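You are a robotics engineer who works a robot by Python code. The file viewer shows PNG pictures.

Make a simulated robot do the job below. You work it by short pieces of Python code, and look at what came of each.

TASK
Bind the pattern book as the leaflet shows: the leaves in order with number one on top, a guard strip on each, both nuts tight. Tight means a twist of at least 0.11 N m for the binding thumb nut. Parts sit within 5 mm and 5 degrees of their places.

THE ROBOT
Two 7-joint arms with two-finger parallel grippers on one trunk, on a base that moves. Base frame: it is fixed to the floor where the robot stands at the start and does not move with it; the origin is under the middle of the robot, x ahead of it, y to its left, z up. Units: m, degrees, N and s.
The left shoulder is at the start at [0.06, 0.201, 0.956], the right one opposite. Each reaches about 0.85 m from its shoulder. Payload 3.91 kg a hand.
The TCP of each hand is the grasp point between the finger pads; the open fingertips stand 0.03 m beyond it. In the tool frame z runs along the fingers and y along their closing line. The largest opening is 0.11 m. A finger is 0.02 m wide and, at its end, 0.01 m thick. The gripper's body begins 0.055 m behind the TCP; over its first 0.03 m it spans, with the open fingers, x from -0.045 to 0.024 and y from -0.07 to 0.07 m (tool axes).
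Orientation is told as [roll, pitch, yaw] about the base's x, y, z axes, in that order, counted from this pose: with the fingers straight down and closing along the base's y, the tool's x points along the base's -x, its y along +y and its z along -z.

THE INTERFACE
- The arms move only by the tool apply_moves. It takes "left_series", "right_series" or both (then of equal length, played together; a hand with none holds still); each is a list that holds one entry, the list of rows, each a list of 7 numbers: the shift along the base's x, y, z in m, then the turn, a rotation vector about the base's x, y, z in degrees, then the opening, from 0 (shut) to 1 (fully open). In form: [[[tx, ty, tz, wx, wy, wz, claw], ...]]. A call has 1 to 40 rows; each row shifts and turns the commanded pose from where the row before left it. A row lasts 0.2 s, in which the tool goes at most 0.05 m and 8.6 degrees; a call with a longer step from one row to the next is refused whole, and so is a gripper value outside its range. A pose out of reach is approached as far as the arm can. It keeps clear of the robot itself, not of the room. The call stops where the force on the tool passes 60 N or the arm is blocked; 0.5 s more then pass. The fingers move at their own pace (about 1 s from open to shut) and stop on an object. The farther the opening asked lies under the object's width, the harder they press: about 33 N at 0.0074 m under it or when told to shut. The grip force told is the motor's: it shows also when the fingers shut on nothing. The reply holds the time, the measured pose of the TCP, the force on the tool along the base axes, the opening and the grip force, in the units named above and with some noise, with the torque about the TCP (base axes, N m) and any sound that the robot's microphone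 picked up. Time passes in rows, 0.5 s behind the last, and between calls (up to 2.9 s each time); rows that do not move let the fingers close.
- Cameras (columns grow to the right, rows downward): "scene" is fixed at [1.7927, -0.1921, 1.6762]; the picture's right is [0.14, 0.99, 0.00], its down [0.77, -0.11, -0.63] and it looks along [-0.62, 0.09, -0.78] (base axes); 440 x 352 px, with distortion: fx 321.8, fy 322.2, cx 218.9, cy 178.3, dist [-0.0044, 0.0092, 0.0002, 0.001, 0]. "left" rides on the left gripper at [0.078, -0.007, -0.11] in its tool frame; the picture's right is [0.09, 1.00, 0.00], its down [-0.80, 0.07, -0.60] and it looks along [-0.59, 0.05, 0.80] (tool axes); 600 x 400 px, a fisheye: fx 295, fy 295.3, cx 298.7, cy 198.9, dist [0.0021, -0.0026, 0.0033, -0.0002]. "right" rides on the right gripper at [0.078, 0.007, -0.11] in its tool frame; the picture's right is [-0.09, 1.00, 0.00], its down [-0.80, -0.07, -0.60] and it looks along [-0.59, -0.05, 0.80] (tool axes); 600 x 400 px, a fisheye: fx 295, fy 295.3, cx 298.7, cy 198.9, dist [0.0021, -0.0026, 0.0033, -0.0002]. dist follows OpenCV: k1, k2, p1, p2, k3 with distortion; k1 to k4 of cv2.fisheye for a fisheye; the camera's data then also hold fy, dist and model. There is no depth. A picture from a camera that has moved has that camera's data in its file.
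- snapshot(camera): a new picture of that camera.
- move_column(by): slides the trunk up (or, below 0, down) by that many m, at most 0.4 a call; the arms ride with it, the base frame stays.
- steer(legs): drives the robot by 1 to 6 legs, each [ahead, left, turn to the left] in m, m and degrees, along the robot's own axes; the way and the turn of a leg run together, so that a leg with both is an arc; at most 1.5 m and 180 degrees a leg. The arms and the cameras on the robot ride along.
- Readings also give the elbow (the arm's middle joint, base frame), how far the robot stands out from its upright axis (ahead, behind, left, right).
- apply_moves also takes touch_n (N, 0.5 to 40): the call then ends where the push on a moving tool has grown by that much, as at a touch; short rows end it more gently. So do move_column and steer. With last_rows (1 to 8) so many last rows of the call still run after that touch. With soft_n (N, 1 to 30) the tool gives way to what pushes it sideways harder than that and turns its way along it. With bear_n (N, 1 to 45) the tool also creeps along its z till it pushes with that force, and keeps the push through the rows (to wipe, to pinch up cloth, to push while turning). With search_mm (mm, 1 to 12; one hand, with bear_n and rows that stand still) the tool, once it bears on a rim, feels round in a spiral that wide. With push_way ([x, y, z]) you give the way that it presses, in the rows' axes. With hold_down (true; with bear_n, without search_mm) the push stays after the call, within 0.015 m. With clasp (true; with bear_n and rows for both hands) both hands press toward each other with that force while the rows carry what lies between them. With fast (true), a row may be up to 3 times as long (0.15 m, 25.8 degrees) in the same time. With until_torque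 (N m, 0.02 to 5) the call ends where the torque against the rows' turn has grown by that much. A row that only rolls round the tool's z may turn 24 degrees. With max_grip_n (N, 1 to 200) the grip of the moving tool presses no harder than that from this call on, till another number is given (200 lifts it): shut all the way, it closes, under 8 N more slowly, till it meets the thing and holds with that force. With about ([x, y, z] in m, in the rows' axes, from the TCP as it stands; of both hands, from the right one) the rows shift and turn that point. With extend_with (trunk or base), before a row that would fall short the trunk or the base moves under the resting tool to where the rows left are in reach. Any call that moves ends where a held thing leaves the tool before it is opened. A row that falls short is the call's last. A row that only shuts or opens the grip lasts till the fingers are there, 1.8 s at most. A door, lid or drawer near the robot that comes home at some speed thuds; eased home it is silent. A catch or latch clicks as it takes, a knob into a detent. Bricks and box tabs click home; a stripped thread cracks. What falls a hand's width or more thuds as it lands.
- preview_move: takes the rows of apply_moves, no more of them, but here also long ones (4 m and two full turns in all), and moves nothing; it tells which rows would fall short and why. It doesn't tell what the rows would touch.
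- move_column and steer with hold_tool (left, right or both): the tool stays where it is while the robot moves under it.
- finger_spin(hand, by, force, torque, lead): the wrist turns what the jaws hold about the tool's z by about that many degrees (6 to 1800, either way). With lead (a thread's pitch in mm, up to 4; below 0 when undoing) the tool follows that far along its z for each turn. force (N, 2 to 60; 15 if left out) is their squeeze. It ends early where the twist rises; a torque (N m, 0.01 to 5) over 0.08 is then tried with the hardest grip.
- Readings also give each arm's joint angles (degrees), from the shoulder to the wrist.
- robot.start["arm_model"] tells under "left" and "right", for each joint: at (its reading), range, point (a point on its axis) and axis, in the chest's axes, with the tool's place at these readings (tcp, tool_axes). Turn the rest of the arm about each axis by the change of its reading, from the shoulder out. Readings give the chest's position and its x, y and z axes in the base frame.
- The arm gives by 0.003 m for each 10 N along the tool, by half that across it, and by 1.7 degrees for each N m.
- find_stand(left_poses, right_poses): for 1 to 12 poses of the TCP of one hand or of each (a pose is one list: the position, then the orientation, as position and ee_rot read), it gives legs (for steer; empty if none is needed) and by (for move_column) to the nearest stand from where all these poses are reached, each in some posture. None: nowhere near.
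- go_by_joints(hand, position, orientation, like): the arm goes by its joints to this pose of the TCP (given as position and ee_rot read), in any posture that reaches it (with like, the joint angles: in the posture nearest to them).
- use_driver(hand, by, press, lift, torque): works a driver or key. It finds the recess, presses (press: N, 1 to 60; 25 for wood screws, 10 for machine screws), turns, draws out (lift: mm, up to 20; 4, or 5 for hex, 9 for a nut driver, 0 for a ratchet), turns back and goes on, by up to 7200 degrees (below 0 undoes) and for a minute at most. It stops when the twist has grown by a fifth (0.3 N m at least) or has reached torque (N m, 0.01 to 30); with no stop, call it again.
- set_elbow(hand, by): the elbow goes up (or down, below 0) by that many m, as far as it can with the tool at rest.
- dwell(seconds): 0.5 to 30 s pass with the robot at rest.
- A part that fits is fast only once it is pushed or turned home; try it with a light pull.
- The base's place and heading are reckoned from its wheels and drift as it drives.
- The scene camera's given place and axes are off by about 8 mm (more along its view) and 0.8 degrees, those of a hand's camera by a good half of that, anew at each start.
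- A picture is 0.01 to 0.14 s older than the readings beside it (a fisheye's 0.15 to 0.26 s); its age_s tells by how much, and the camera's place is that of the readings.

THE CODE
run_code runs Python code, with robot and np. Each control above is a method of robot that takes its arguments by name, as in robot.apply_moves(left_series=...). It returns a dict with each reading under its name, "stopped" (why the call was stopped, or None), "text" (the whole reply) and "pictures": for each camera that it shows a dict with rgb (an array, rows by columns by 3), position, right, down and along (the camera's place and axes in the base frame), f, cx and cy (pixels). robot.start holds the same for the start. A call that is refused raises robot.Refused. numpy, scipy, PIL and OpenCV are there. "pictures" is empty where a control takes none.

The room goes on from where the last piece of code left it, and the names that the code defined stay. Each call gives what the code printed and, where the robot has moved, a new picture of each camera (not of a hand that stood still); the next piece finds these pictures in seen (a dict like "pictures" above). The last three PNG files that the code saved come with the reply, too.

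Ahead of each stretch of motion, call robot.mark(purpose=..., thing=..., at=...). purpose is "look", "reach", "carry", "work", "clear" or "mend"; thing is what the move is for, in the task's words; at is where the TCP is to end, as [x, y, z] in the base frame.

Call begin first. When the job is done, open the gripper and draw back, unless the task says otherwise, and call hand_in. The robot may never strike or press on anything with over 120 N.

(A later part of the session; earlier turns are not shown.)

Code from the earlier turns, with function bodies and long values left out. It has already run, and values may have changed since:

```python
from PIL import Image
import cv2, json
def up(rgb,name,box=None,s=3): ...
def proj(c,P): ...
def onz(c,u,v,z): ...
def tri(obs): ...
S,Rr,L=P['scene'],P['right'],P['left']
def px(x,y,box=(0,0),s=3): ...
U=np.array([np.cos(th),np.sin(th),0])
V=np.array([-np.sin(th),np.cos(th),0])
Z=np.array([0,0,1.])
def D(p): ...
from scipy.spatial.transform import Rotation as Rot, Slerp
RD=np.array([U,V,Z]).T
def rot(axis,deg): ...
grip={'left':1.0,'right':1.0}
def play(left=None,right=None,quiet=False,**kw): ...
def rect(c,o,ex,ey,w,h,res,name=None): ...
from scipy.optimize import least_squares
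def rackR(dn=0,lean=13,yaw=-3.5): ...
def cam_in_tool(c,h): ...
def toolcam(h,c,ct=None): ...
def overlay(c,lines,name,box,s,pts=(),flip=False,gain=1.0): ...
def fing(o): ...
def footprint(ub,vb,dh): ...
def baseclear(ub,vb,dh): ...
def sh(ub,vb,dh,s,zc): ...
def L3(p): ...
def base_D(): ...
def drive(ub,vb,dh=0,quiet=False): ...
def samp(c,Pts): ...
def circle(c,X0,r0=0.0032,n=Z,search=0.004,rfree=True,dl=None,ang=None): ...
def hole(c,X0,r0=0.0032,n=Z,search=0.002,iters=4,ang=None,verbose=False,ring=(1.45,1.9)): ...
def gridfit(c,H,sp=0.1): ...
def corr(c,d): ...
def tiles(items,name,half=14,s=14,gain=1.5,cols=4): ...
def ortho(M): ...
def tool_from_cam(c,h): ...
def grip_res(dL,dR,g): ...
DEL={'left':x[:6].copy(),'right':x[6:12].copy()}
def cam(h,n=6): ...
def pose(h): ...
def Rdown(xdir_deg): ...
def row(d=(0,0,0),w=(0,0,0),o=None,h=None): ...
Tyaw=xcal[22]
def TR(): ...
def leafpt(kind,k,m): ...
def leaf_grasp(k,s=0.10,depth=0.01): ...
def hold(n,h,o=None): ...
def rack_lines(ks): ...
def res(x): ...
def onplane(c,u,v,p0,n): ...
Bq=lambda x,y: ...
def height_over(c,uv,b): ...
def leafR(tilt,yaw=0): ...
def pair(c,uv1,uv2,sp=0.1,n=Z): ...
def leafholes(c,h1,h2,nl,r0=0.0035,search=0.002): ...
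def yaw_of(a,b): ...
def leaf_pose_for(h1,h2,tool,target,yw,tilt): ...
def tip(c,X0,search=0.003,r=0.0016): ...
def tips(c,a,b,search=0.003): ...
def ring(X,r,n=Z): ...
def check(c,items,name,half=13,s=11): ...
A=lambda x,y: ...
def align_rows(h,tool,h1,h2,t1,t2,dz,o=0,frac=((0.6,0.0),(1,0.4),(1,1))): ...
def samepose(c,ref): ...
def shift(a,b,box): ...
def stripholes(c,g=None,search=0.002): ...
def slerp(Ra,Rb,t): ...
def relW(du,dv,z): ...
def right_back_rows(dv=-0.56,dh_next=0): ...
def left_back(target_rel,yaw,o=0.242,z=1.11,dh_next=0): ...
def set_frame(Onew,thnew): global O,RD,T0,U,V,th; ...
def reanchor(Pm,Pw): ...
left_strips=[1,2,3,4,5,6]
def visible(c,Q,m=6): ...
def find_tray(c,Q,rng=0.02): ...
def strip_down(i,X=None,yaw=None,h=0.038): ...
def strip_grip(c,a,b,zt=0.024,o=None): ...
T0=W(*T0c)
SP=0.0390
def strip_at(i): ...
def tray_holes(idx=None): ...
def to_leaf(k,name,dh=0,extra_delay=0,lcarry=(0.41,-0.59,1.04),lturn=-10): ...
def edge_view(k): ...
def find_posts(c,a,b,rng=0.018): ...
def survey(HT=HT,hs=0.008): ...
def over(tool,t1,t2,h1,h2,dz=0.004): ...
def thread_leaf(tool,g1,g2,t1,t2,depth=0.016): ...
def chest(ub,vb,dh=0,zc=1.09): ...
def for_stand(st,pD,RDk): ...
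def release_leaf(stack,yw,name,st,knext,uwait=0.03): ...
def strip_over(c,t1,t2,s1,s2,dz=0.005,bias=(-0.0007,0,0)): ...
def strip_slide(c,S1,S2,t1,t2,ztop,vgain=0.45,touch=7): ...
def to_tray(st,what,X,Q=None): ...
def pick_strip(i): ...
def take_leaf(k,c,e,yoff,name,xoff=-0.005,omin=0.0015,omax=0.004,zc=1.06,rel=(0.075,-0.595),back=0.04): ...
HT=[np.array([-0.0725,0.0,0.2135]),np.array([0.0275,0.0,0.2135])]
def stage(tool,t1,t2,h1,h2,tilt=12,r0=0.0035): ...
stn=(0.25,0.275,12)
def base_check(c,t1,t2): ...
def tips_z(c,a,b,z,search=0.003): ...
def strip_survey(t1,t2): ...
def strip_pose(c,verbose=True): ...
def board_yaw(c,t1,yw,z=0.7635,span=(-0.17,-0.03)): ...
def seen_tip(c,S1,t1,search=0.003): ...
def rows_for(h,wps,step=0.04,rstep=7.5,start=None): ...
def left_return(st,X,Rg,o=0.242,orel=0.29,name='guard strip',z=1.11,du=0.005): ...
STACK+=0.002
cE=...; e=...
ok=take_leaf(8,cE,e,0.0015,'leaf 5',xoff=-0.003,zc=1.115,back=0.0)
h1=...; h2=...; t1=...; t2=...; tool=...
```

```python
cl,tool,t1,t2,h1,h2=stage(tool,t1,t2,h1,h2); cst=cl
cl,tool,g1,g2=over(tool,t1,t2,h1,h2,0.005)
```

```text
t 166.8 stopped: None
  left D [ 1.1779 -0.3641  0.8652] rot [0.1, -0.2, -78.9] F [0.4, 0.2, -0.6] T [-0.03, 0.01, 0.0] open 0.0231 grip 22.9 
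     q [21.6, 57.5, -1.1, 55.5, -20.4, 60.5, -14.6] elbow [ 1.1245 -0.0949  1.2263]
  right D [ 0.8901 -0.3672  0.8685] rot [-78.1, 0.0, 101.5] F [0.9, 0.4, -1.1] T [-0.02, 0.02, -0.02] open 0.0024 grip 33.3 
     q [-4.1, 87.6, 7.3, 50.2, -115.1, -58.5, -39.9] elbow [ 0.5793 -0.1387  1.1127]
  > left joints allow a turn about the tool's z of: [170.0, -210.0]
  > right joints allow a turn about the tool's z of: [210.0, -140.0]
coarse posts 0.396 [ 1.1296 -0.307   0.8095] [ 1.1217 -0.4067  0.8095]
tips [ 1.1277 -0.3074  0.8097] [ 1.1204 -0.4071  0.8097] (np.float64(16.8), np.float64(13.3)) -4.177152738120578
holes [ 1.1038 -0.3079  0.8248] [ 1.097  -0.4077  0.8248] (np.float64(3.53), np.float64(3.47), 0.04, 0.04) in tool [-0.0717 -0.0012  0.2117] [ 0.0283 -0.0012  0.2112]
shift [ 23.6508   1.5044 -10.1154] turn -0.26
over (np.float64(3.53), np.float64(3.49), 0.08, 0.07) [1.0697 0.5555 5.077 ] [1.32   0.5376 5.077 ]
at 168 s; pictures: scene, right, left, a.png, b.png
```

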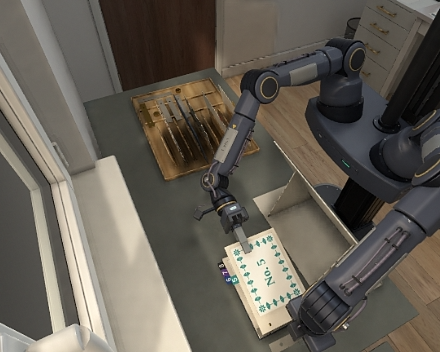

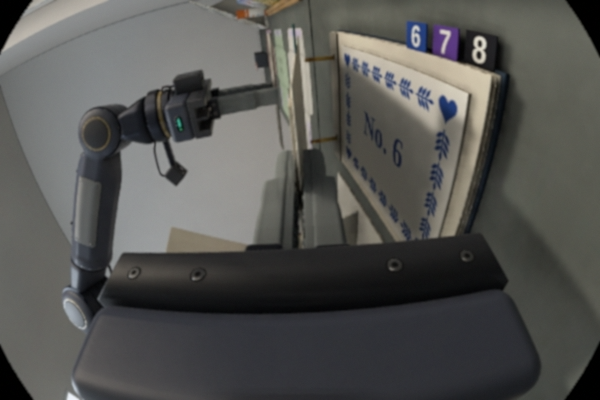

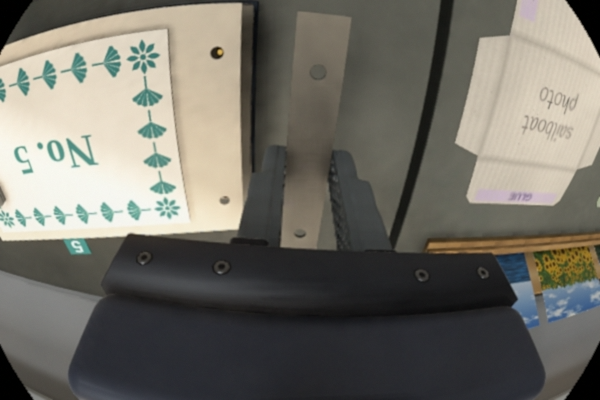

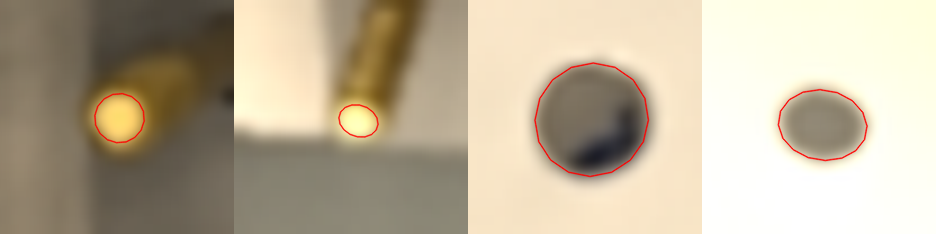

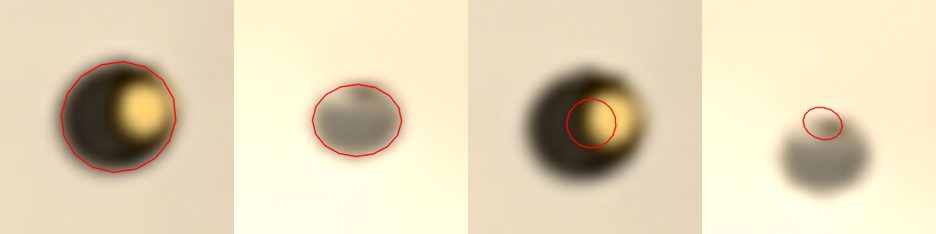

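```python
print('left cam reported move',RD.T@(cl['position']-cst['position'])*1e3,np.degrees(Rot.from_matrix(cl['tool'][1]@cst['tool'][1].T).as_rotvec()),'picture shift',shift(cst,cl,(400,20,560,230)))
def seen_tip(c,S1,t1,search=0.003,name='b.png'):
    X=np.array([S1[0],S1[1],t1[2]]); g=np.arange(-search,search+1e-9,0.0001); C=X+np.array([x*U+y*V for x in g for y in g])
    a=np.linspace(0,2*np.pi,10,endpoint=False); dirs=np.cos(a)[:,None]*U+np.sin(a)[:,None]*V
    I=samp(c,C[:,None]+0.0009*dirs); s=(I[...,0]-I[...,2]).mean(1); ta=C[np.argmax(s)]
    print('seen tip vs hole',RD.T@(ta-S1)*1e3,'vs reckoned',RD.T@(ta-t1)*1e3,round(s.max(),1))
    check(c,[(ta,0.0016,Z),(S1,0.0035,Z)],name,s=11); return ta,s.max()
ta,sa=seen_tip(cl,g1,t1)
dd=ta-t1
if np.linalg.norm(dd)<0.0025 and sa>70:
    t1,t2=t1+dd,t2+dd; ok=thread_leaf(tool,g1,g2,t1,t2); print(ok)
```

```text
left cam reported move [ 0.2316 -0.6795  1.1915] [ 0.0098 -0.1286 -0.0713] picture shift [ 0.18 -1.58]
seen tip vs hole [ 0.4   -0.3   -5.077] vs reckoned [1.4697 0.2555 0.    ] 109.2
shift [  0.2546   0.2325 -21.077 ] turn -0.14
t 169.4 stopped: None
  right D [ 0.9136 -0.3644  0.8362] rot [-78.0, -0.1, 101.0] F [0.0, -0.1, -0.4] T [-0.05, 0.07, -0.02] open 0.0024 grip 33.1 
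     q [-5.5, 93.4, 7.2, 45.0, -114.0, -57.3, -40.5] elbow [ 0.5988 -0.1392  1.0835]
  > right joints allow a turn about the tool's z of: [210.0, -140.0]
holes now [ -1.995   -1.5156 -17.3868] [ -2.5956  -1.4699 -17.4891]
True
at 169 s; pictures: scene, right, b.png, a.png
```

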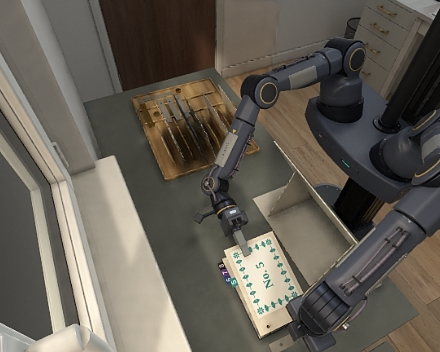

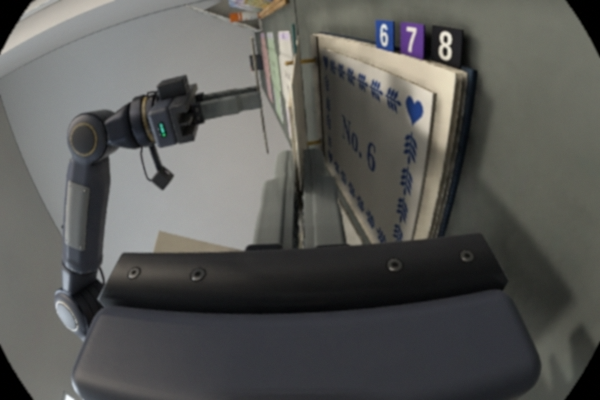

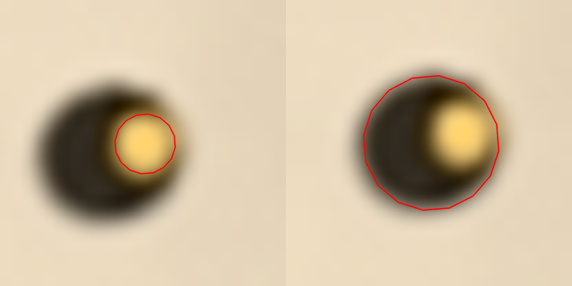

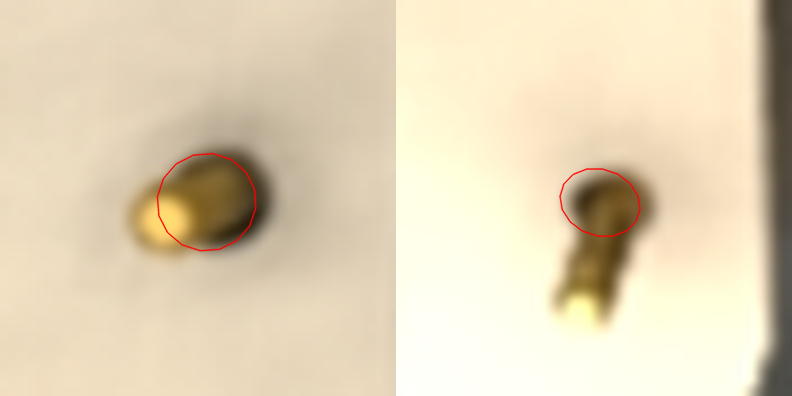

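```python
CS={'R':corr(Rr,DEL['right']),'L':corr(L,DEL['left'])}
def oldW(u,v,z):
    t=np.radians(17.0); return np.array([0.38+u*np.cos(t)-v*np.sin(t),-0.005+u*np.sin(t)+v*np.cos(t),z])
def from_top(c,x,y,u1,v0): return proj(c,oldW(u1-(x+0.5)*0.0005,v0+(y+0.5)*0.0005,0.79))[0]
ob={'R':dict(h0a=(397,798),h0b=(200,792),h3a=(403,568),h3b=(207,564),h6a=(412,343),f1=(539,431),f2=(546,239),n1=(520,538),n2=(302,263),bar_a=(416,193)),
    'L':dict(h0a=(394,828),h3a=(401,600),h3b=(205,597),h6a=(404,374),h6b=(209,371),f1=(526,474),f2=(531,283),n1=(516,565),n2=(298,292),bar_a=(409,222),bar_b=(214,217))}
uvs={k:{n:from_top(Rr if k=='R' else L,*xy,0.4,-0.5) for n,xy in d.items()} for k,d in ob.items()}
known={'h0a':(-0.05,0),'h0b':(0.05,0),'h3a':(-0.05,-3*SP),'h3b':(0.05,-3*SP),'h6a':(-0.05,-6*SP),'h6b':(0.05,-6*SP)}
TF={}
for k in 'RL':
    def res(x): return np.concatenate([proj(CS[k],x[:3]+rot(Z,x[3])@np.array([*known[n],0]))[0]-uvs[k][n] for n in known if n in uvs[k]])
    f=least_squares(res,[*oldW(0.25,-0.1,0.777),15]); print(k,f.x,np.round(f.fun,1)); Rt=rot(Z,f.x[3])
    c=dict(CS[k]); c['position']=Rt.T@(CS[k]['position']-f.x[:3])
    for a in('right','down','along'): c[a]=Rt.T@CS[k][a]
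    TF[k]=c
for n in('f1','f2','n1','n2','bar_a'): print(n,*tri([(TF[k],*uvs[k][n]) for k in 'RL']))
print('flat pair',*pair(TF['R'],uvs['R']['f1'],uvs['R']['f2']),*pair(TF['L'],uvs['L']['f1'],uvs['L']['f2']))
im=rect(TF['R'],np.array([-0.03,-0.36,-0.011]),[-1,0,0],[0,1,0],0.14,0.3,0.0003); im2=rect(TF['L'],np.array([-0.03,-0.36,-0.011]),[-1,0,0],[0,1,0],0.14,0.3,0.0003)
Image.fromarray(np.hstack([im,im2])).save('a.png')
```

```text
R [ 0.6535 -0.0264  0.7806 15.6502] [-0.   0.2 -0.  -0.1  0.4 -0.3 -0.2 -0.2 -0.2  0.3]
L [ 0.6515 -0.026   0.7821 15.4998] [-0.1 -0.2  0.3  0.3  0.1  0.  -0.1 -0.  -0.2 -0.1]
f1 [-0.1119 -0.1932 -0.0084] [array([0. , 0.2]), array([ 0. , -0.2])]
f2 [-0.1125 -0.2939 -0.0084] [array([0. , 0.2]), array([ 0. , -0.2])]
n1 [-0.1097 -0.1348  0.0012] [array([0., 0.]), array([ 0., -0.])]
n2 [ 0.004  -0.2708  0.0031] [array([-0. , -0.1]), array([-0. ,  0.1])]
bar_a [-0.0515 -0.3092  0.0018] [array([-0., -0.]), array([-0.,  0.])]
flat pair [-0.114  -0.192  -0.0055] [-0.1144 -0.292  -0.0055] [-0.1122 -0.1904 -0.0059] [-0.1128 -0.2904 -0.0059]
at 169 s; pictures: a.png
```

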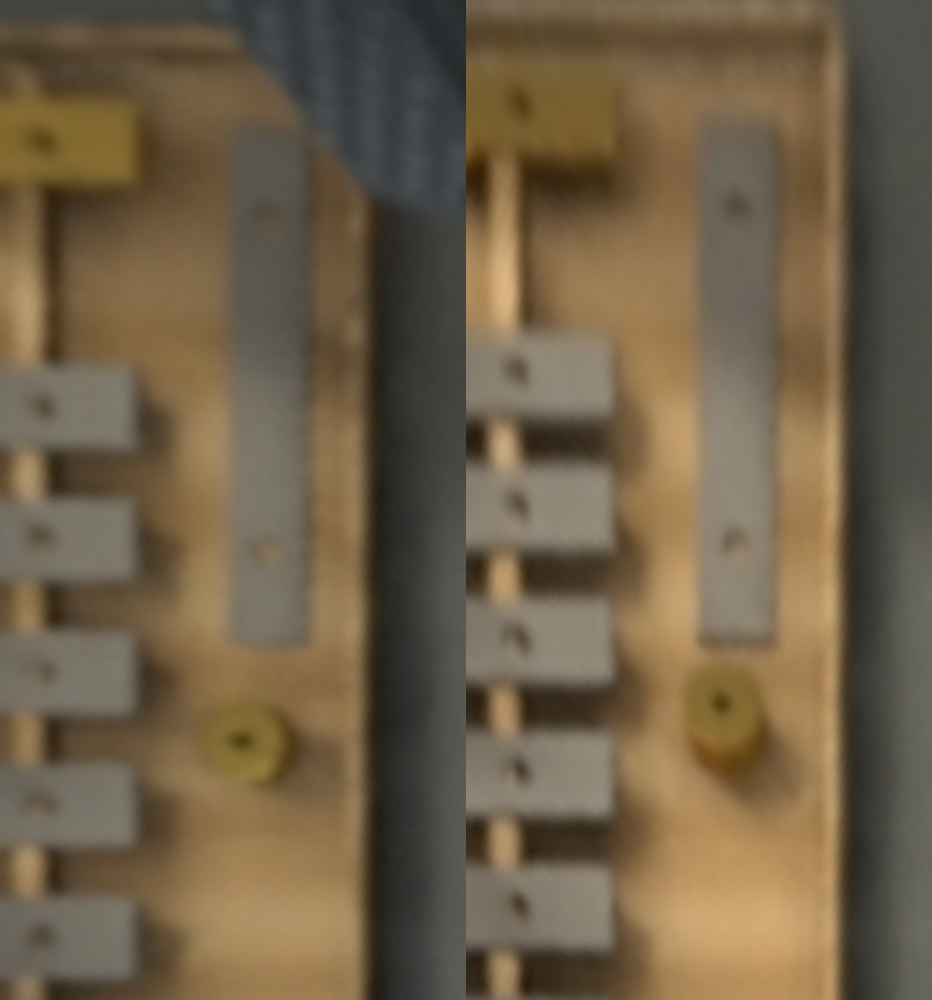

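```python
def tray_pt(x,y,z): return T0+TR()@np.array([x,y,z])
FLAT=(-0.1122,-0.2435,-0.0085); NUT1=(-0.1097,-0.1348,0.002); NUT2=(0.004,-0.2708,0.002); BAR=(-0.001,-0.3105,0.002)
stn=(0.11,0.275,0)
release_leaf(STACK,yaw_of(t1,t2),'leaf 5',stn,4,uwait=-0.07); STACK+=0.0011
def strip_survey(t1,t2,g=None):
    c=cam('left',8); a,b,q=tips_z(c,t1,t2,t1[2],0.004); print('tips moved',RD.T@(a-t1)*1e3,RD.T@(b-t2)*1e3,q,'yaw',yaw_of(a,b),'before',yaw_of(t1,t2),'edge',board_yaw(c,a,yaw_of(a,b))[0])
    s1,s2,q=stripholes(c,g); print('strip holes',s1,s2,q); p,R=c['tool']
    check(c,[(a,0.0016,Z),(b,0.0016,Z),(p+R@s1,0.0035,Z),(p+R@s2,0.0035,Z)],'b.png',s=9)
    up(c['rgb'],'c.png',(0,0,400,260),2)
    return c,a,b,s1,s2
cs,t1,t2,s1,s2=strip_survey(t1,t2,[(0.05,0,0.027),(-0.05,0,0.027)])
```

```text
opening 0.0748155242909358
t 175.4 stopped: None
  right D [ 0.5755 -0.2651  1.0389] rot [-90.0, 76.0, 98.3] F [0.9, -0.7, -0.4] T [0.0, 0.0, 0.02] open 0.0163 grip 0.1 
     q [33.8, 49.3, 16.7, 83.9, -126.5, -82.2, -118.4] elbow [ 0.358  -0.0056  1.2467]
  > right joints allow a turn about the tool's z of: [300.0, -70.0]
tips moved [0.5  0.75 0.  ] [0.433  0.7549 0.    ] (np.float64(11.4), np.float64(-0.07)) yaw -4.215621931760323 before -4.177152738120578 edge -3.9377531066686373
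strip holes [ 0.0504 -0.      0.0271] [-0.0496 -0.      0.0271] (np.float64(3.96), np.float64(3.71), 0.06, 0.04)
at 175 s; pictures: scene, right, b.png, c.png
```

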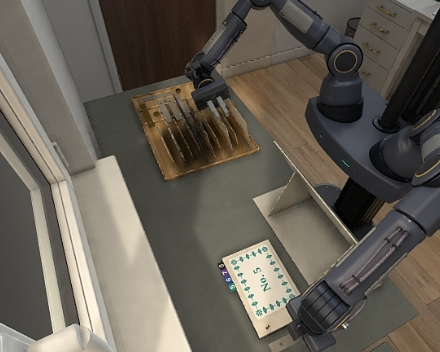

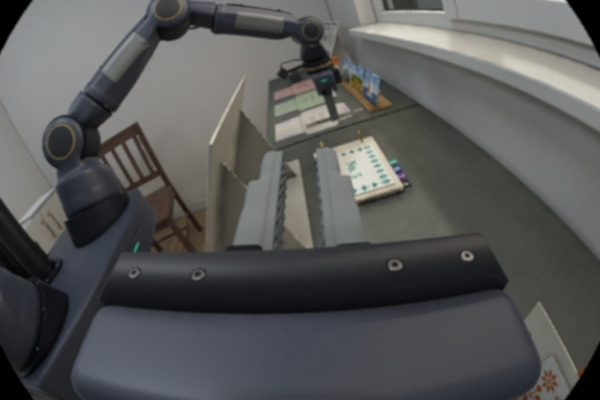

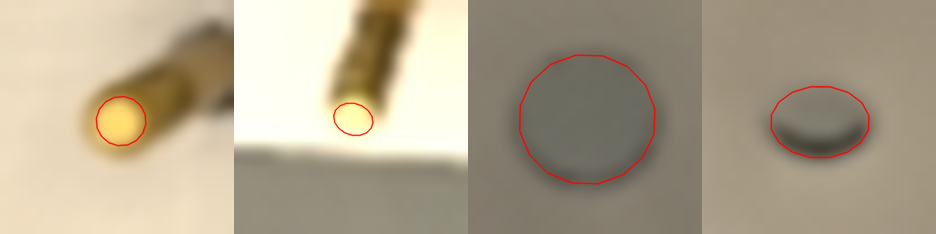

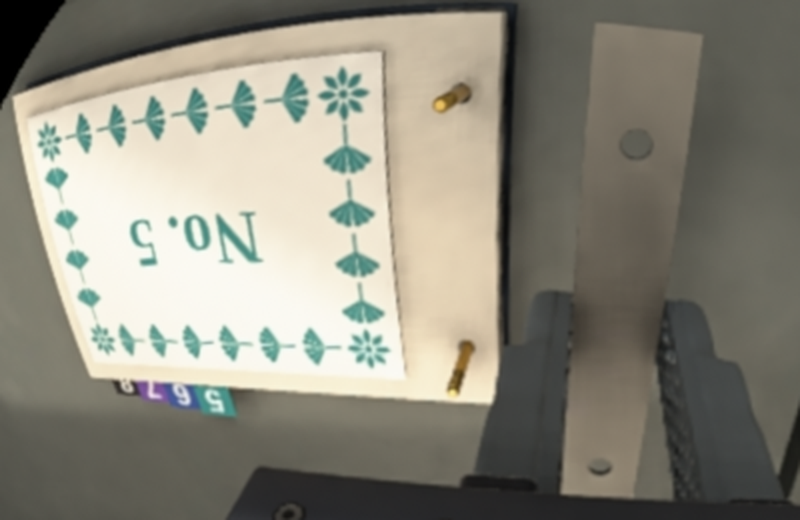

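```python
cs2,S1,S2=strip_over(cs,t1,t2,s1,s2,bias=(0,0.0005,0))
ta,sa=seen_tip(cs2,S1,t1); print('edge yaw',board_yaw(cs2,ta,-4)[0],'strip yaw',yaw_of(S1,S2))
```

```text
shift [-52.4303   7.0654 -24.1727] turn -0.06
over [ 1.1086 -0.2725  4.31  ] [ 0.8271 -0.2513  4.4098]
seen tip vs hole [-1.7   0.8  -4.31] vs reckoned [-0.5914  0.5275  0.    ] 29.0
edge yaw -4.1889350233783595 strip yaw -4.377383733443439
at 177 s; pictures: scene, left, a.png, b.png
```

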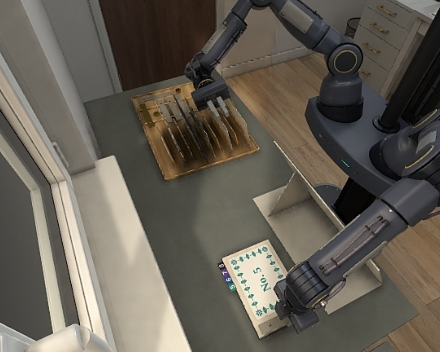

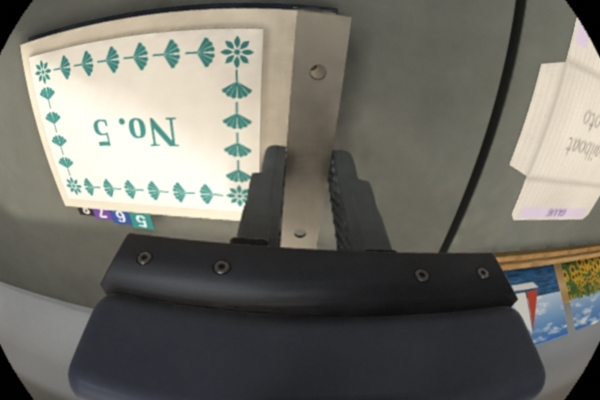

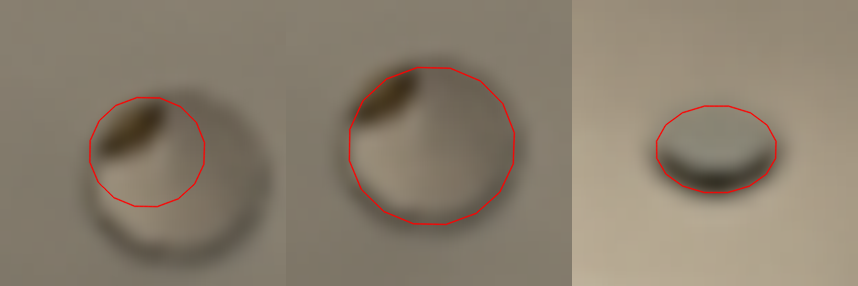

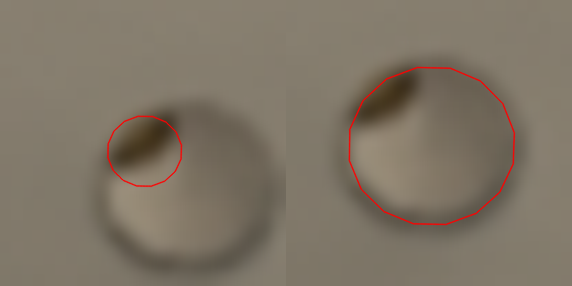

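```python
uv=proj(cs2,S1)[0]+np.array([-67,-78])/11
X=onz(cs2,*uv,S1[2]-0.0057); e=RD.T@(X-S1); print(e*1e3)
r=play(left=[row((e[0],e[1],0),o=0)],quiet=True)
cs3=cam('left',8); p,R=cs3['tool']; S1,S2=p+R@s1,p+R@s2
ta,sa=seen_tip(cs3,S1,S1-Z*0.0047); print('edge yaw',board_yaw(cs3,ta,-4)[0],'strip yaw',yaw_of(S1,S2))
```

```text
[-2.6085  2.2675 -5.7   ]
seen tip vs hole [-0.8 -0.3 -4.7] vs reckoned [-0.8 -0.3  0. ] 51.6
edge yaw -4.026869269262887 strip yaw -4.303211637040503
at 178 s; pictures: scene, left, b.png
```

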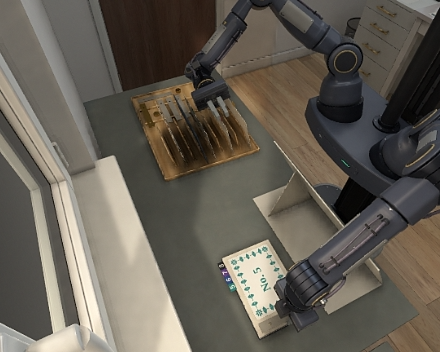

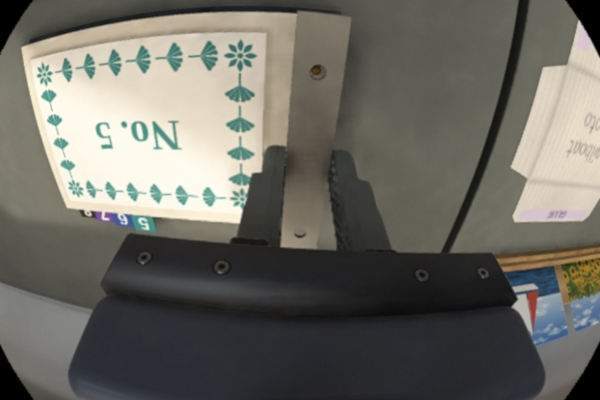

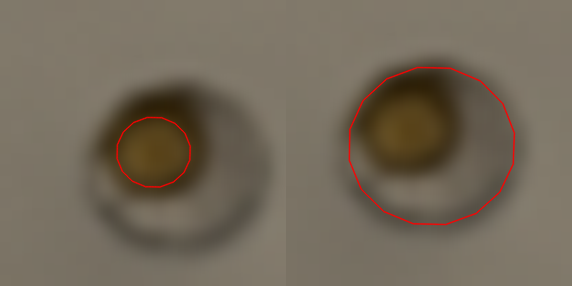

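```python
def slide_seen(c,S1,S2,ta,above,yw=None,touch=6):
    yw=board_yaw(c,ta,-4)[0]-0.28 if yw is None else yw
    tb=ta-rot(Z,yw)@V*0.1
    return strip_slide(c,S1,S2,ta,tb,ta[2]-(0.809-STACK-above),vgain=0.8,touch=touch)
print(STACK); ok=slide_seen(cs3,S1,S2,ta,0.008)
```

```text
0.776
t 179.1 stopped: stopped in row 4 (left hand): the force on the tool changed by as much as was asked; the commanded pose now lies on the row's line, as far along as the tool got
  left D [ 1.1221 -0.3563  0.8374] rot [0.2, -0.2, -78.9] F [-0.7, 0.0, 0.4] T [0.01, 0.01, 0.01] open 0.0231 grip 22.7 
     q [17.3, 58.4, -1.8, 63.1, -21.9, 53.8, -7.5] elbow [ 1.1076 -0.0996  1.2261]
  > left joints allow a turn about the tool's z of: [180.0, -210.0]
  > stopped in row 4 (left hand): the force on the tool changed by as much as was asked; the commanded pose now lies on the row's line, as far along as the tool got
now [-1.0735 -1.2163  0.1903] [-1.1706 -1.2089  0.2173]
at 179 s; pictures: scene, left, a.png
```

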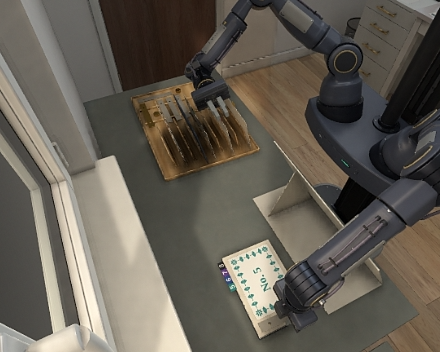

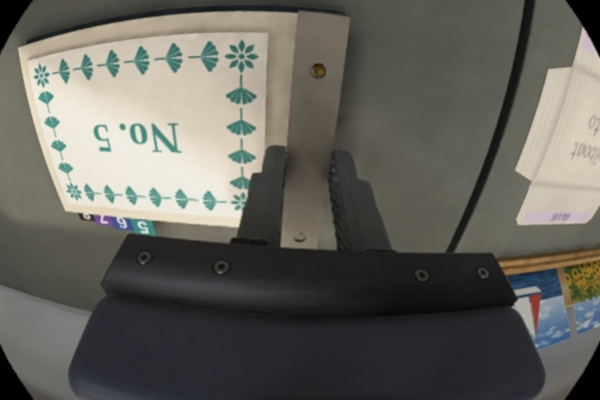

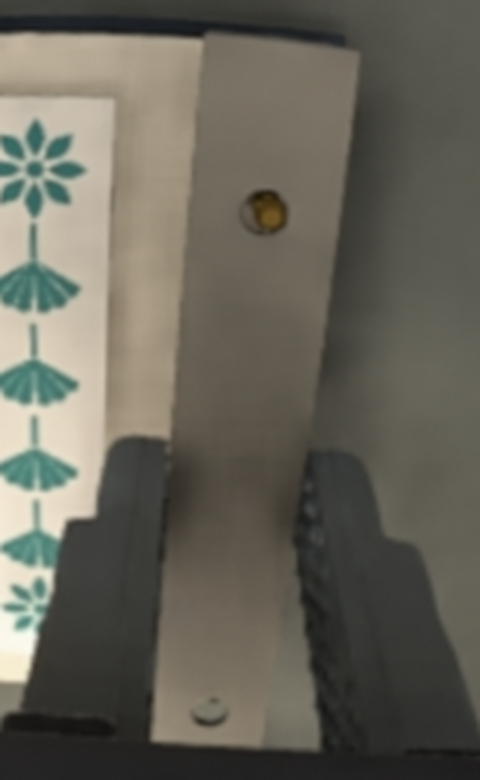

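```python
c=cam('left',16)
tiles([(cs3,318,72),(c,318,72),(cs3,300,235),(c,300,235)],'a.png',half=13,s=13)
print('edge',board_yaw(c,ta,-4),'tool yaw',yaw_of(c['tool'][1][:,0],0*U), 'moved',RD.T@(c['tool'][0]-cs3['tool'][0])*1e3)
up(cam('right',10)['rgb'],'b.png',(290,90,380,170),10)
```

```text
edge (np.float64(-3.979779182055985), np.float64(-1.0077841323195995), np.float64(0.02601801152972997), 5) tool yaw -4.351469381142856 moved [-1.9316 -1.5227 -4.53  ]
at 179 s; pictures: a.png, b.png
```

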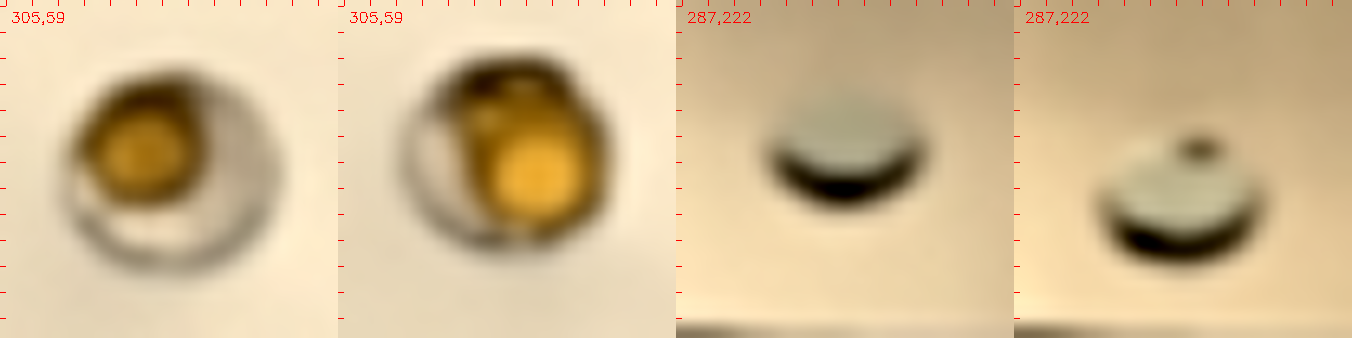

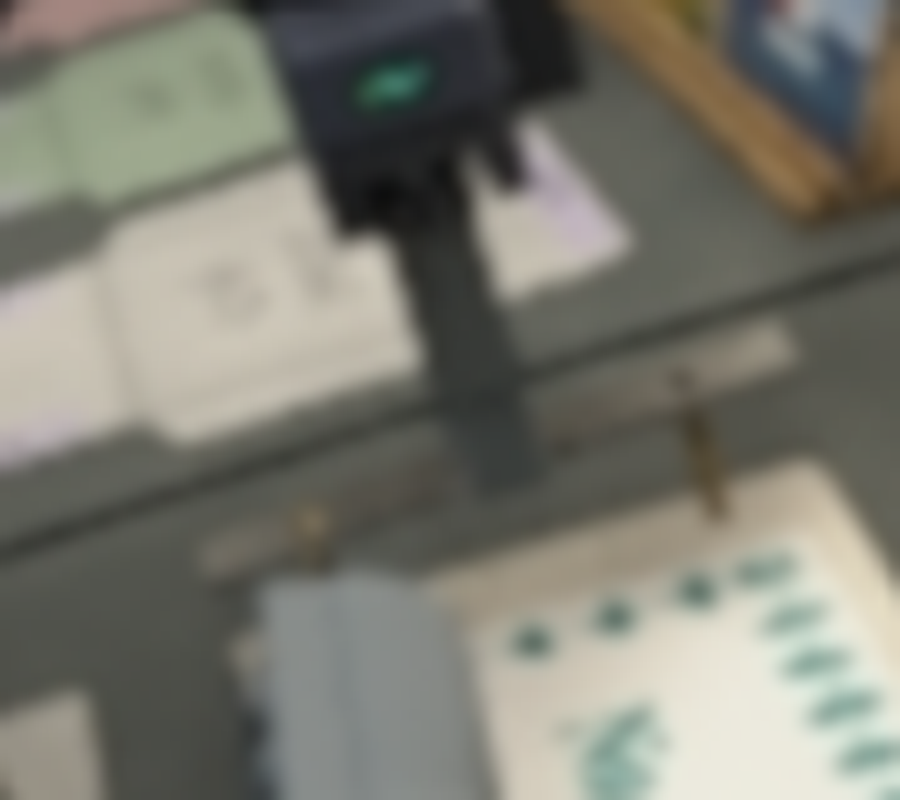

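```python
p,R=c['tool']; robot.mark(purpose='mend',thing='guard strip',at=L3(p+U*0.0011-Z*0.025))
dz=(STACK+0.009+0.027)-p[2]; print(dz)
r=play(left=[row((0.0012,0.0002,0.001),(0,0,0.1),o=0),row((0,0,-0.0015),o=0),row((0,0,-0.002),o=0),row((0,0,-0.003),o=0)]+[row((0,0,(dz+0.0055)/3),o=0)]*3,touch_n=5)
c3=cam('left',6); up(c3['rgb'],'a.png',(230,0,390,260),3)
```

```text
-0.02524000938360904
t 181.1 stopped: None
  left D [ 1.1237 -0.3563  0.8118] rot [0.1, -0.1, -78.9] F [-0.1, -0.2, -0.2] T [-0.02, 0.02, -0.01] open 0.0231 grip 22.6 
     q [18.0, 61.4, -2.1, 61.9, -22.0, 51.9, -7.6] elbow [ 1.1067 -0.1075  1.2113]
  > left joints allow a turn about the tool's z of: [180.0, -210.0]
at 181 s; pictures: scene, left, a.png
```

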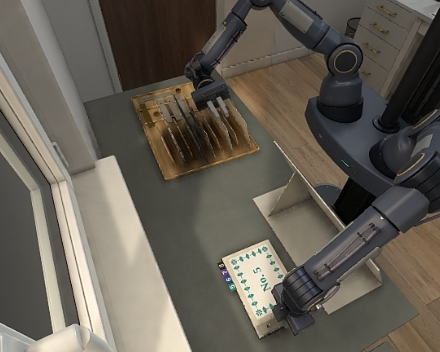

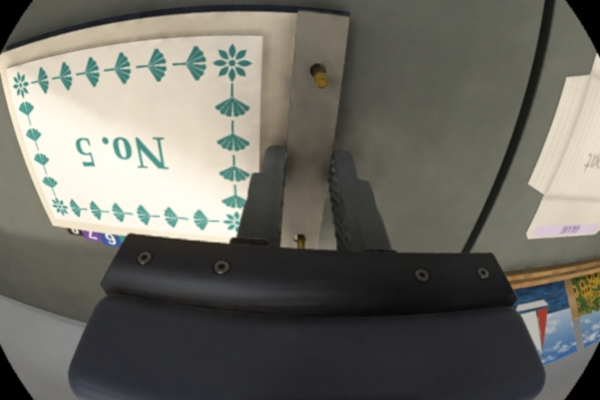

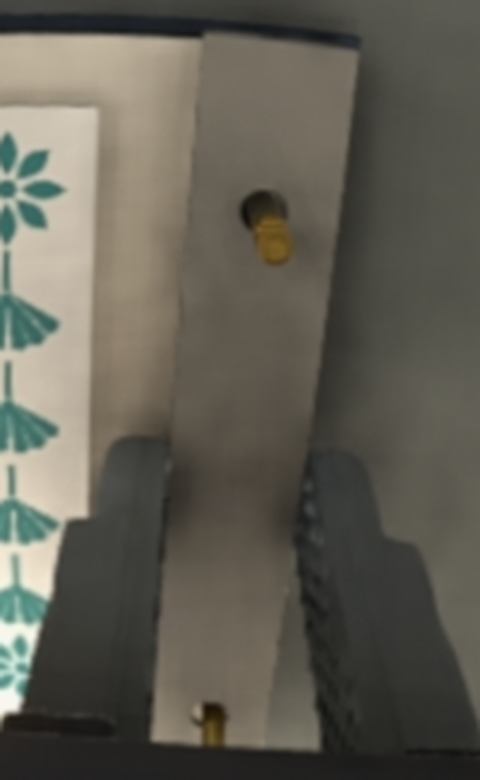

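```python
left_return(stn,tray_pt(*FLAT)+V*0.03,Rdown(90+Tyaw),o=0.273,orel=0.273,z=1.05,du=0.0); STACK+=0.002
def tray_marks(): return np.vstack([tray_holes(),[tray_pt(BAR[0]+j*0.05,BAR[1],BAR[2]) for j in(-1,1)]]) if left_strips else np.array([tray_pt(BAR[0]+j*0.05,BAR[1],BAR[2]) for j in(-1,1)])
cT=to_tray(stn,'guard strip and leaf 4',tray_pt(*FLAT))
```

```text
t 186.1 stopped: None
  left D [ 0.7365 -0.3159  1.0477] rot [0.0, 0.0, -81.4] F [0.1, 0.1, -0.4] T [0.02, 0.01, 0.0] open 0.03 grip 0.1 
     q [-26.0, 55.2, 3.0, 56.0, -20.4, 79.2, 29.6] elbow [ 0.9163 -0.0666  1.3127]
  > left joints allow a turn about the tool's z of: [210.0, -160.0]
leg [-0.009 -0.671  2.775] base [ 0.1046  0.2752 -0.875 ]
coarse [37.709  -0.75   -0.009  -0.0005]
drift [-8.9 -0.4] mm -0.75 deg; residuals [0.2 0.5 0.6 0.6 0.6 0.2]
[ 0.1061  0.2743 -0.1213]
at 190 s; pictures: scene, right, left, c.png, b.png
```

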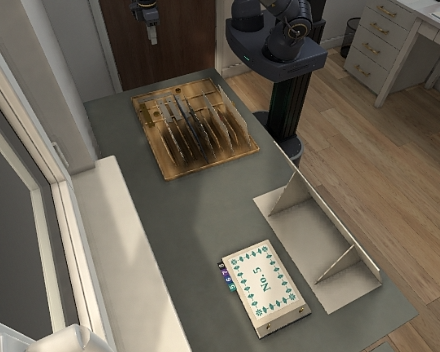

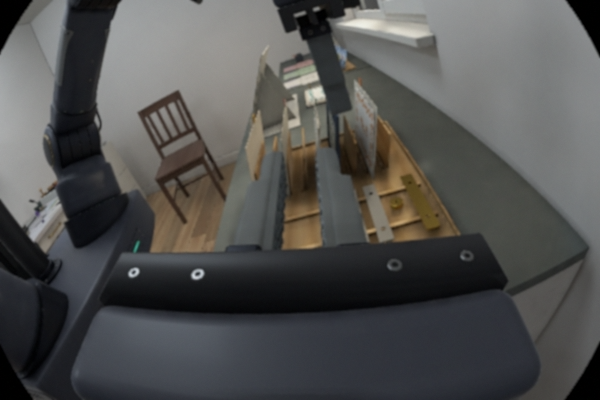

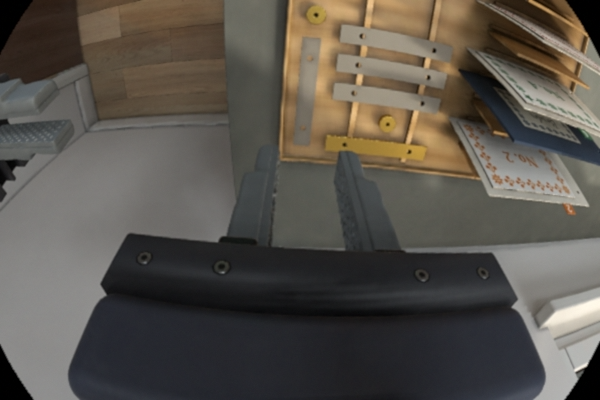

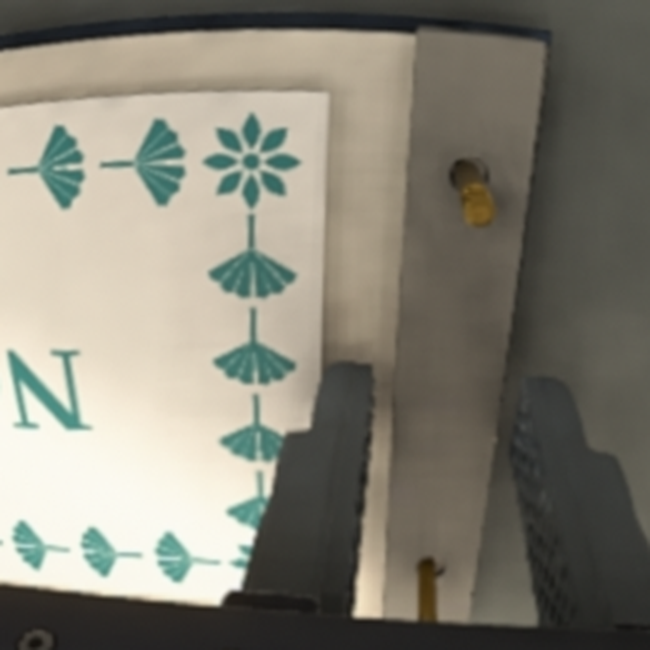

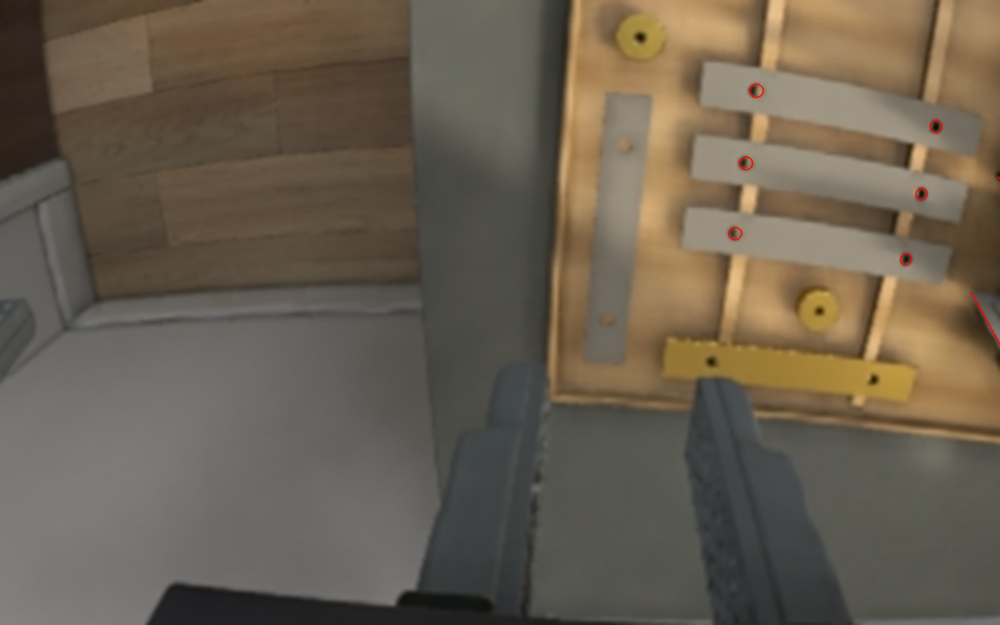

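```python
def in_tray(X): return TR().T@(X-T0)
A=lambda x,y:px(x,y,(60,0),2.5)
f1=hole(cT,onz(cT,*A(625,146),T0[2]-0.0085))[0]; f2=hole(cT,onz(cT,*A(608,319),T0[2]-0.0085))[0]; print('flat',in_tray(f1),in_tray(f2))
for n,xy in(('nut1',(640,37)),('nut2',(819,311)),('bar a',(711,361)),('bar b',(874,379))): print(n,in_tray(onz(cT,*A(*xy),T0[2]+0.002)))
Xf=(f1+f2)/2; yf=yaw_of(f1,f2); print(D(Xf),yf)
Rg=Rdown(90+yf); p,R=pose('left'); tgt=Xf+Z*0.046+Rg[:,1]*0.0017
robot.mark(purpose='reach',thing='guard strip',at=L3(Xf+Z*0.027))
lr=rows_for('left',[(tgt+Z*0.07,Rg,0.273,None),(tgt+Z*0.015,Rg,0.273,2),(tgt,Rg,0.273,2)],start=(p,R),step=0.045); print(robot.preview_move(left_series=[lr])['text'])
r=play(left=lr)
c=cam('left',10); p,R=c['tool']
a,b,q=stripholes(c,[R.T@(f1-p),R.T@(f2-p)],0.003); print(a,b,q)
im=rect(c,p+R@np.array([0.08,-0.045,a[2]]),R[:,1],-R[:,0],0.09,0.15,0.00015)
im=np.ascontiguousarray(np.clip(im*1.3,0,255).astype(np.uint8))
for y in range(-40,41,2):
    x=int((y*1e-3+0.045)/0.00015); cv2.line(im,(x,300),(x,314 if y%10==0 else 306),(255,0,0),1)
    if y%10==0: cv2.putText(im,str(y),(x-8,328),0,0.4,(255,0,0),1)
Image.fromarray(im).save('a.png')
```

```text
flat [-0.1117 -0.1949 -0.0085] [-0.1118 -0.2944 -0.0085]
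nut1 [-0.1101 -0.136   0.002 ]
nut2 [ 0.0049 -0.2721  0.002 ]
bar a [-0.052  -0.3102  0.002 ]
bar b [ 0.0494 -0.3105  0.002 ]
[ 0.0951 -0.3277  0.7683] -3.992193192848665
every row is in reach
t 192.3 stopped: None
  left D [ 0.0974 -0.327   0.814 ] rot [-0.1, 0.2, -79.8] F [-0.4, 1.0, -0.2] T [0.02, 0.02, -0.04] open 0.03 grip 0.1 
     q [-18.0, 78.5, -0.3, 52.3, -22.2, 57.5, 27.4] elbow [ 0.2385 -0.0996  1.1887]
  > left joints allow a turn about the tool's z of: [210.0, -170.0]
[ 0.0519 -0.0008  0.0453] [-0.0481 -0.0013  0.0453] (np.float64(3.74), np.float64(3.64), 0.09, 0.03)
at 192 s; pictures: scene, left, a.png
```

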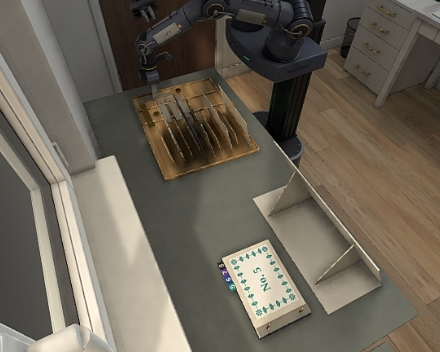

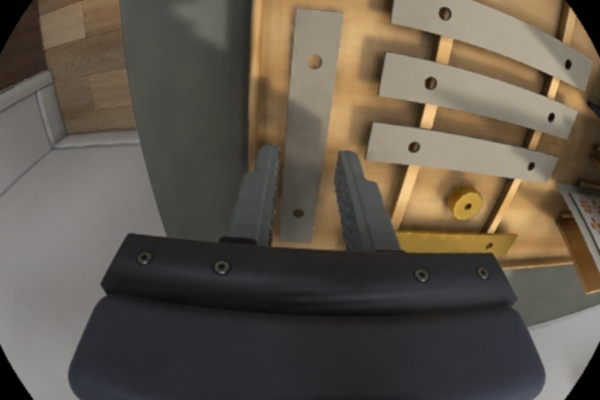

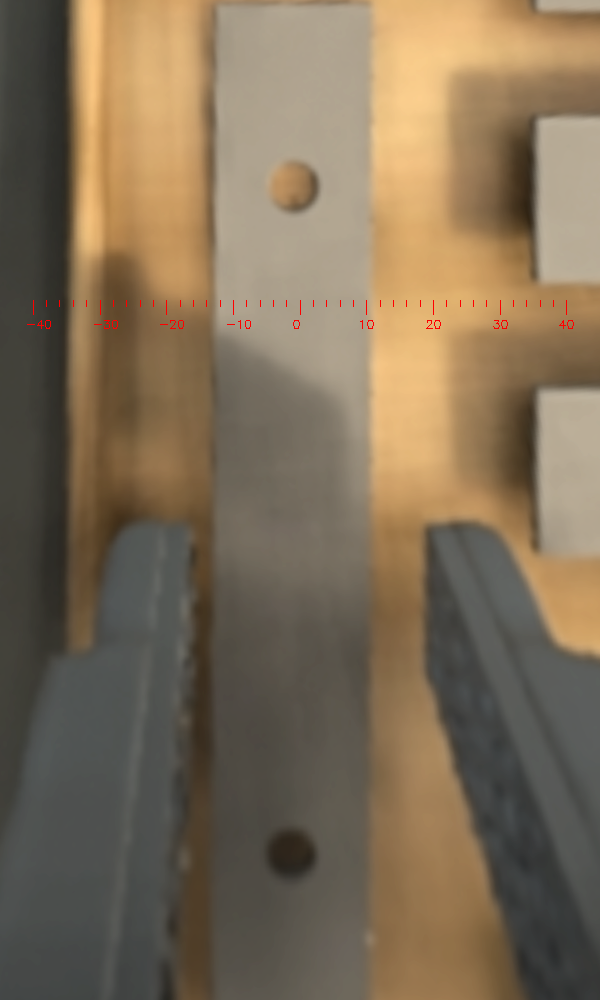

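```python
d=RD.T@(R@np.array([0.0019,0,0]))
r=play(left=[row((d[0],d[1],-0.006),(0,0,0.2),o=0.273),row((0,0,-0.006),o=0.273)]+[row((0,0,-0.002),o=0.273)]*5,touch_n=3)
c=cam('left',6); print(stripholes(c,[(0.05,-0.001,0.028),(-0.05,-0.001,0.028)]))
if r['stopped']:
    r=play(left=[row(o=0.0)],max_grip_n=25)
    c=cam('left',6); print(stripholes(c,[(0.05,0,0.028),(-0.05,0,0.028)]))
```

```text
t 194.5 stopped: stopped in row 7 (left hand): the force on the tool changed by as much as was asked; the commanded pose now lies on the row's line, as far along as the tool got
  left D [ 0.0974 -0.3262  0.7969] rot [0.0, 0.2, -79.2] F [0.3, -0.2, 0.7] T [0.03, 0.02, -0.01] open 0.03 grip 0.1 
     q [-17.6, 80.4, -0.8, 51.9, -22.2, 56.0, 27.9] elbow [ 0.2359 -0.1028  1.1792]
  > left joints allow a turn about the tool's z of: [210.0, -170.0]
  > stopped in row 7 (left hand): the force on the tool changed by as much as was asked; the commanded pose now lies on the row's line, as far along as the tool got
(array([ 0.0505, -0.0009,  0.0268]), array([-0.0495, -0.0022,  0.0268]), (np.float64(3.75), np.float64(3.7), 0.06, 0.05))
t 195.6 stopped: None
  left D [ 0.0978 -0.3259  0.7971] rot [0.0, -0.1, -79.1] F [0.3, -0.1, 2.3] T [0.11, 0.02, -0.05] open 0.023 grip 22.5 
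     q [-17.6, 80.2, -0.8, 52.2, -22.3, 55.7, 27.9] elbow [ 0.2357 -0.1043  1.1739]
  > left joints allow a turn about the tool's z of: [210.0, -170.0]
(array([0.0496, 0.0002, 0.027 ]), array([-0.0504, -0.0003,  0.027 ]), (np.float64(3.8), np.float64(3.68), 0.06, 0.05))
at 196 s; pictures: scene, left
```

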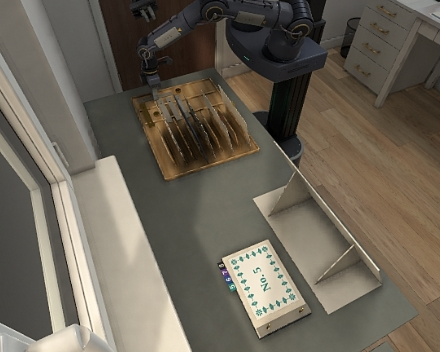

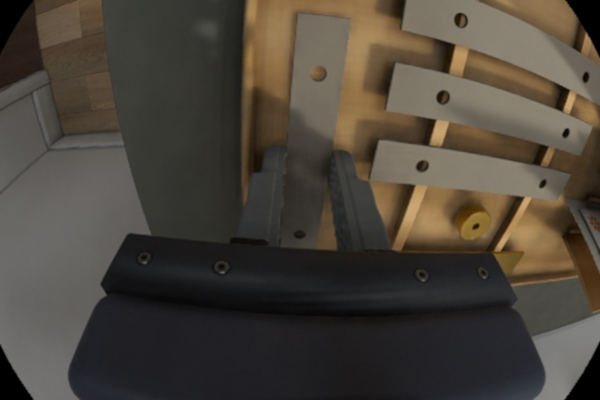

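```python
cE,e=to_leaf(4,'leaf 4',extra_delay=1,lturn=0); print(stripholes(cam('left'),[(0.05,0,0.027),(-0.05,0,0.027)]))
```

```text
every row is in reach
t 200.3 stopped: None
  left D [ 0.5121 -0.3165  1.0397] rot [0.2, 0.1, -77.8] F [0.2, -0.3, 0.2] T [0.0, -0.01, 0.0] open 0.023 grip 21.9 
     q [14.0, 43.7, -0.9, 51.5, -19.2, 80.0, -14.2] elbow [ 0.449  -0.0107  1.301 ]
  right D [ 0.2642 -0.2572  0.8667] rot [-89.2, 75.5, 101.3] F [0.2, -0.6, 0.3] T [0.01, 0.01, 0.04] open 0.0163 grip 0.2 
     q [7.4, 89.1, 25.2, 71.0, -112.2, -49.3, -138.7] elbow [-0.1351 -0.1216  1.0802]
  > left joints allow a turn about the tool's z of: [170.0, -200.0]
  > right joints allow a turn about the tool's z of: [310.0, -60.0]
leaf edge in tool [ 0.0015 -0.0004  0.048 ]
(array([ 0.0496, -0.0004,  0.0274]), array([-0.0504, -0.0002,  0.0274]), (np.float64(3.39), np.float64(4.14), 0.08, 0.07))
at 200 s; pictures: scene, right, left, a.png
```

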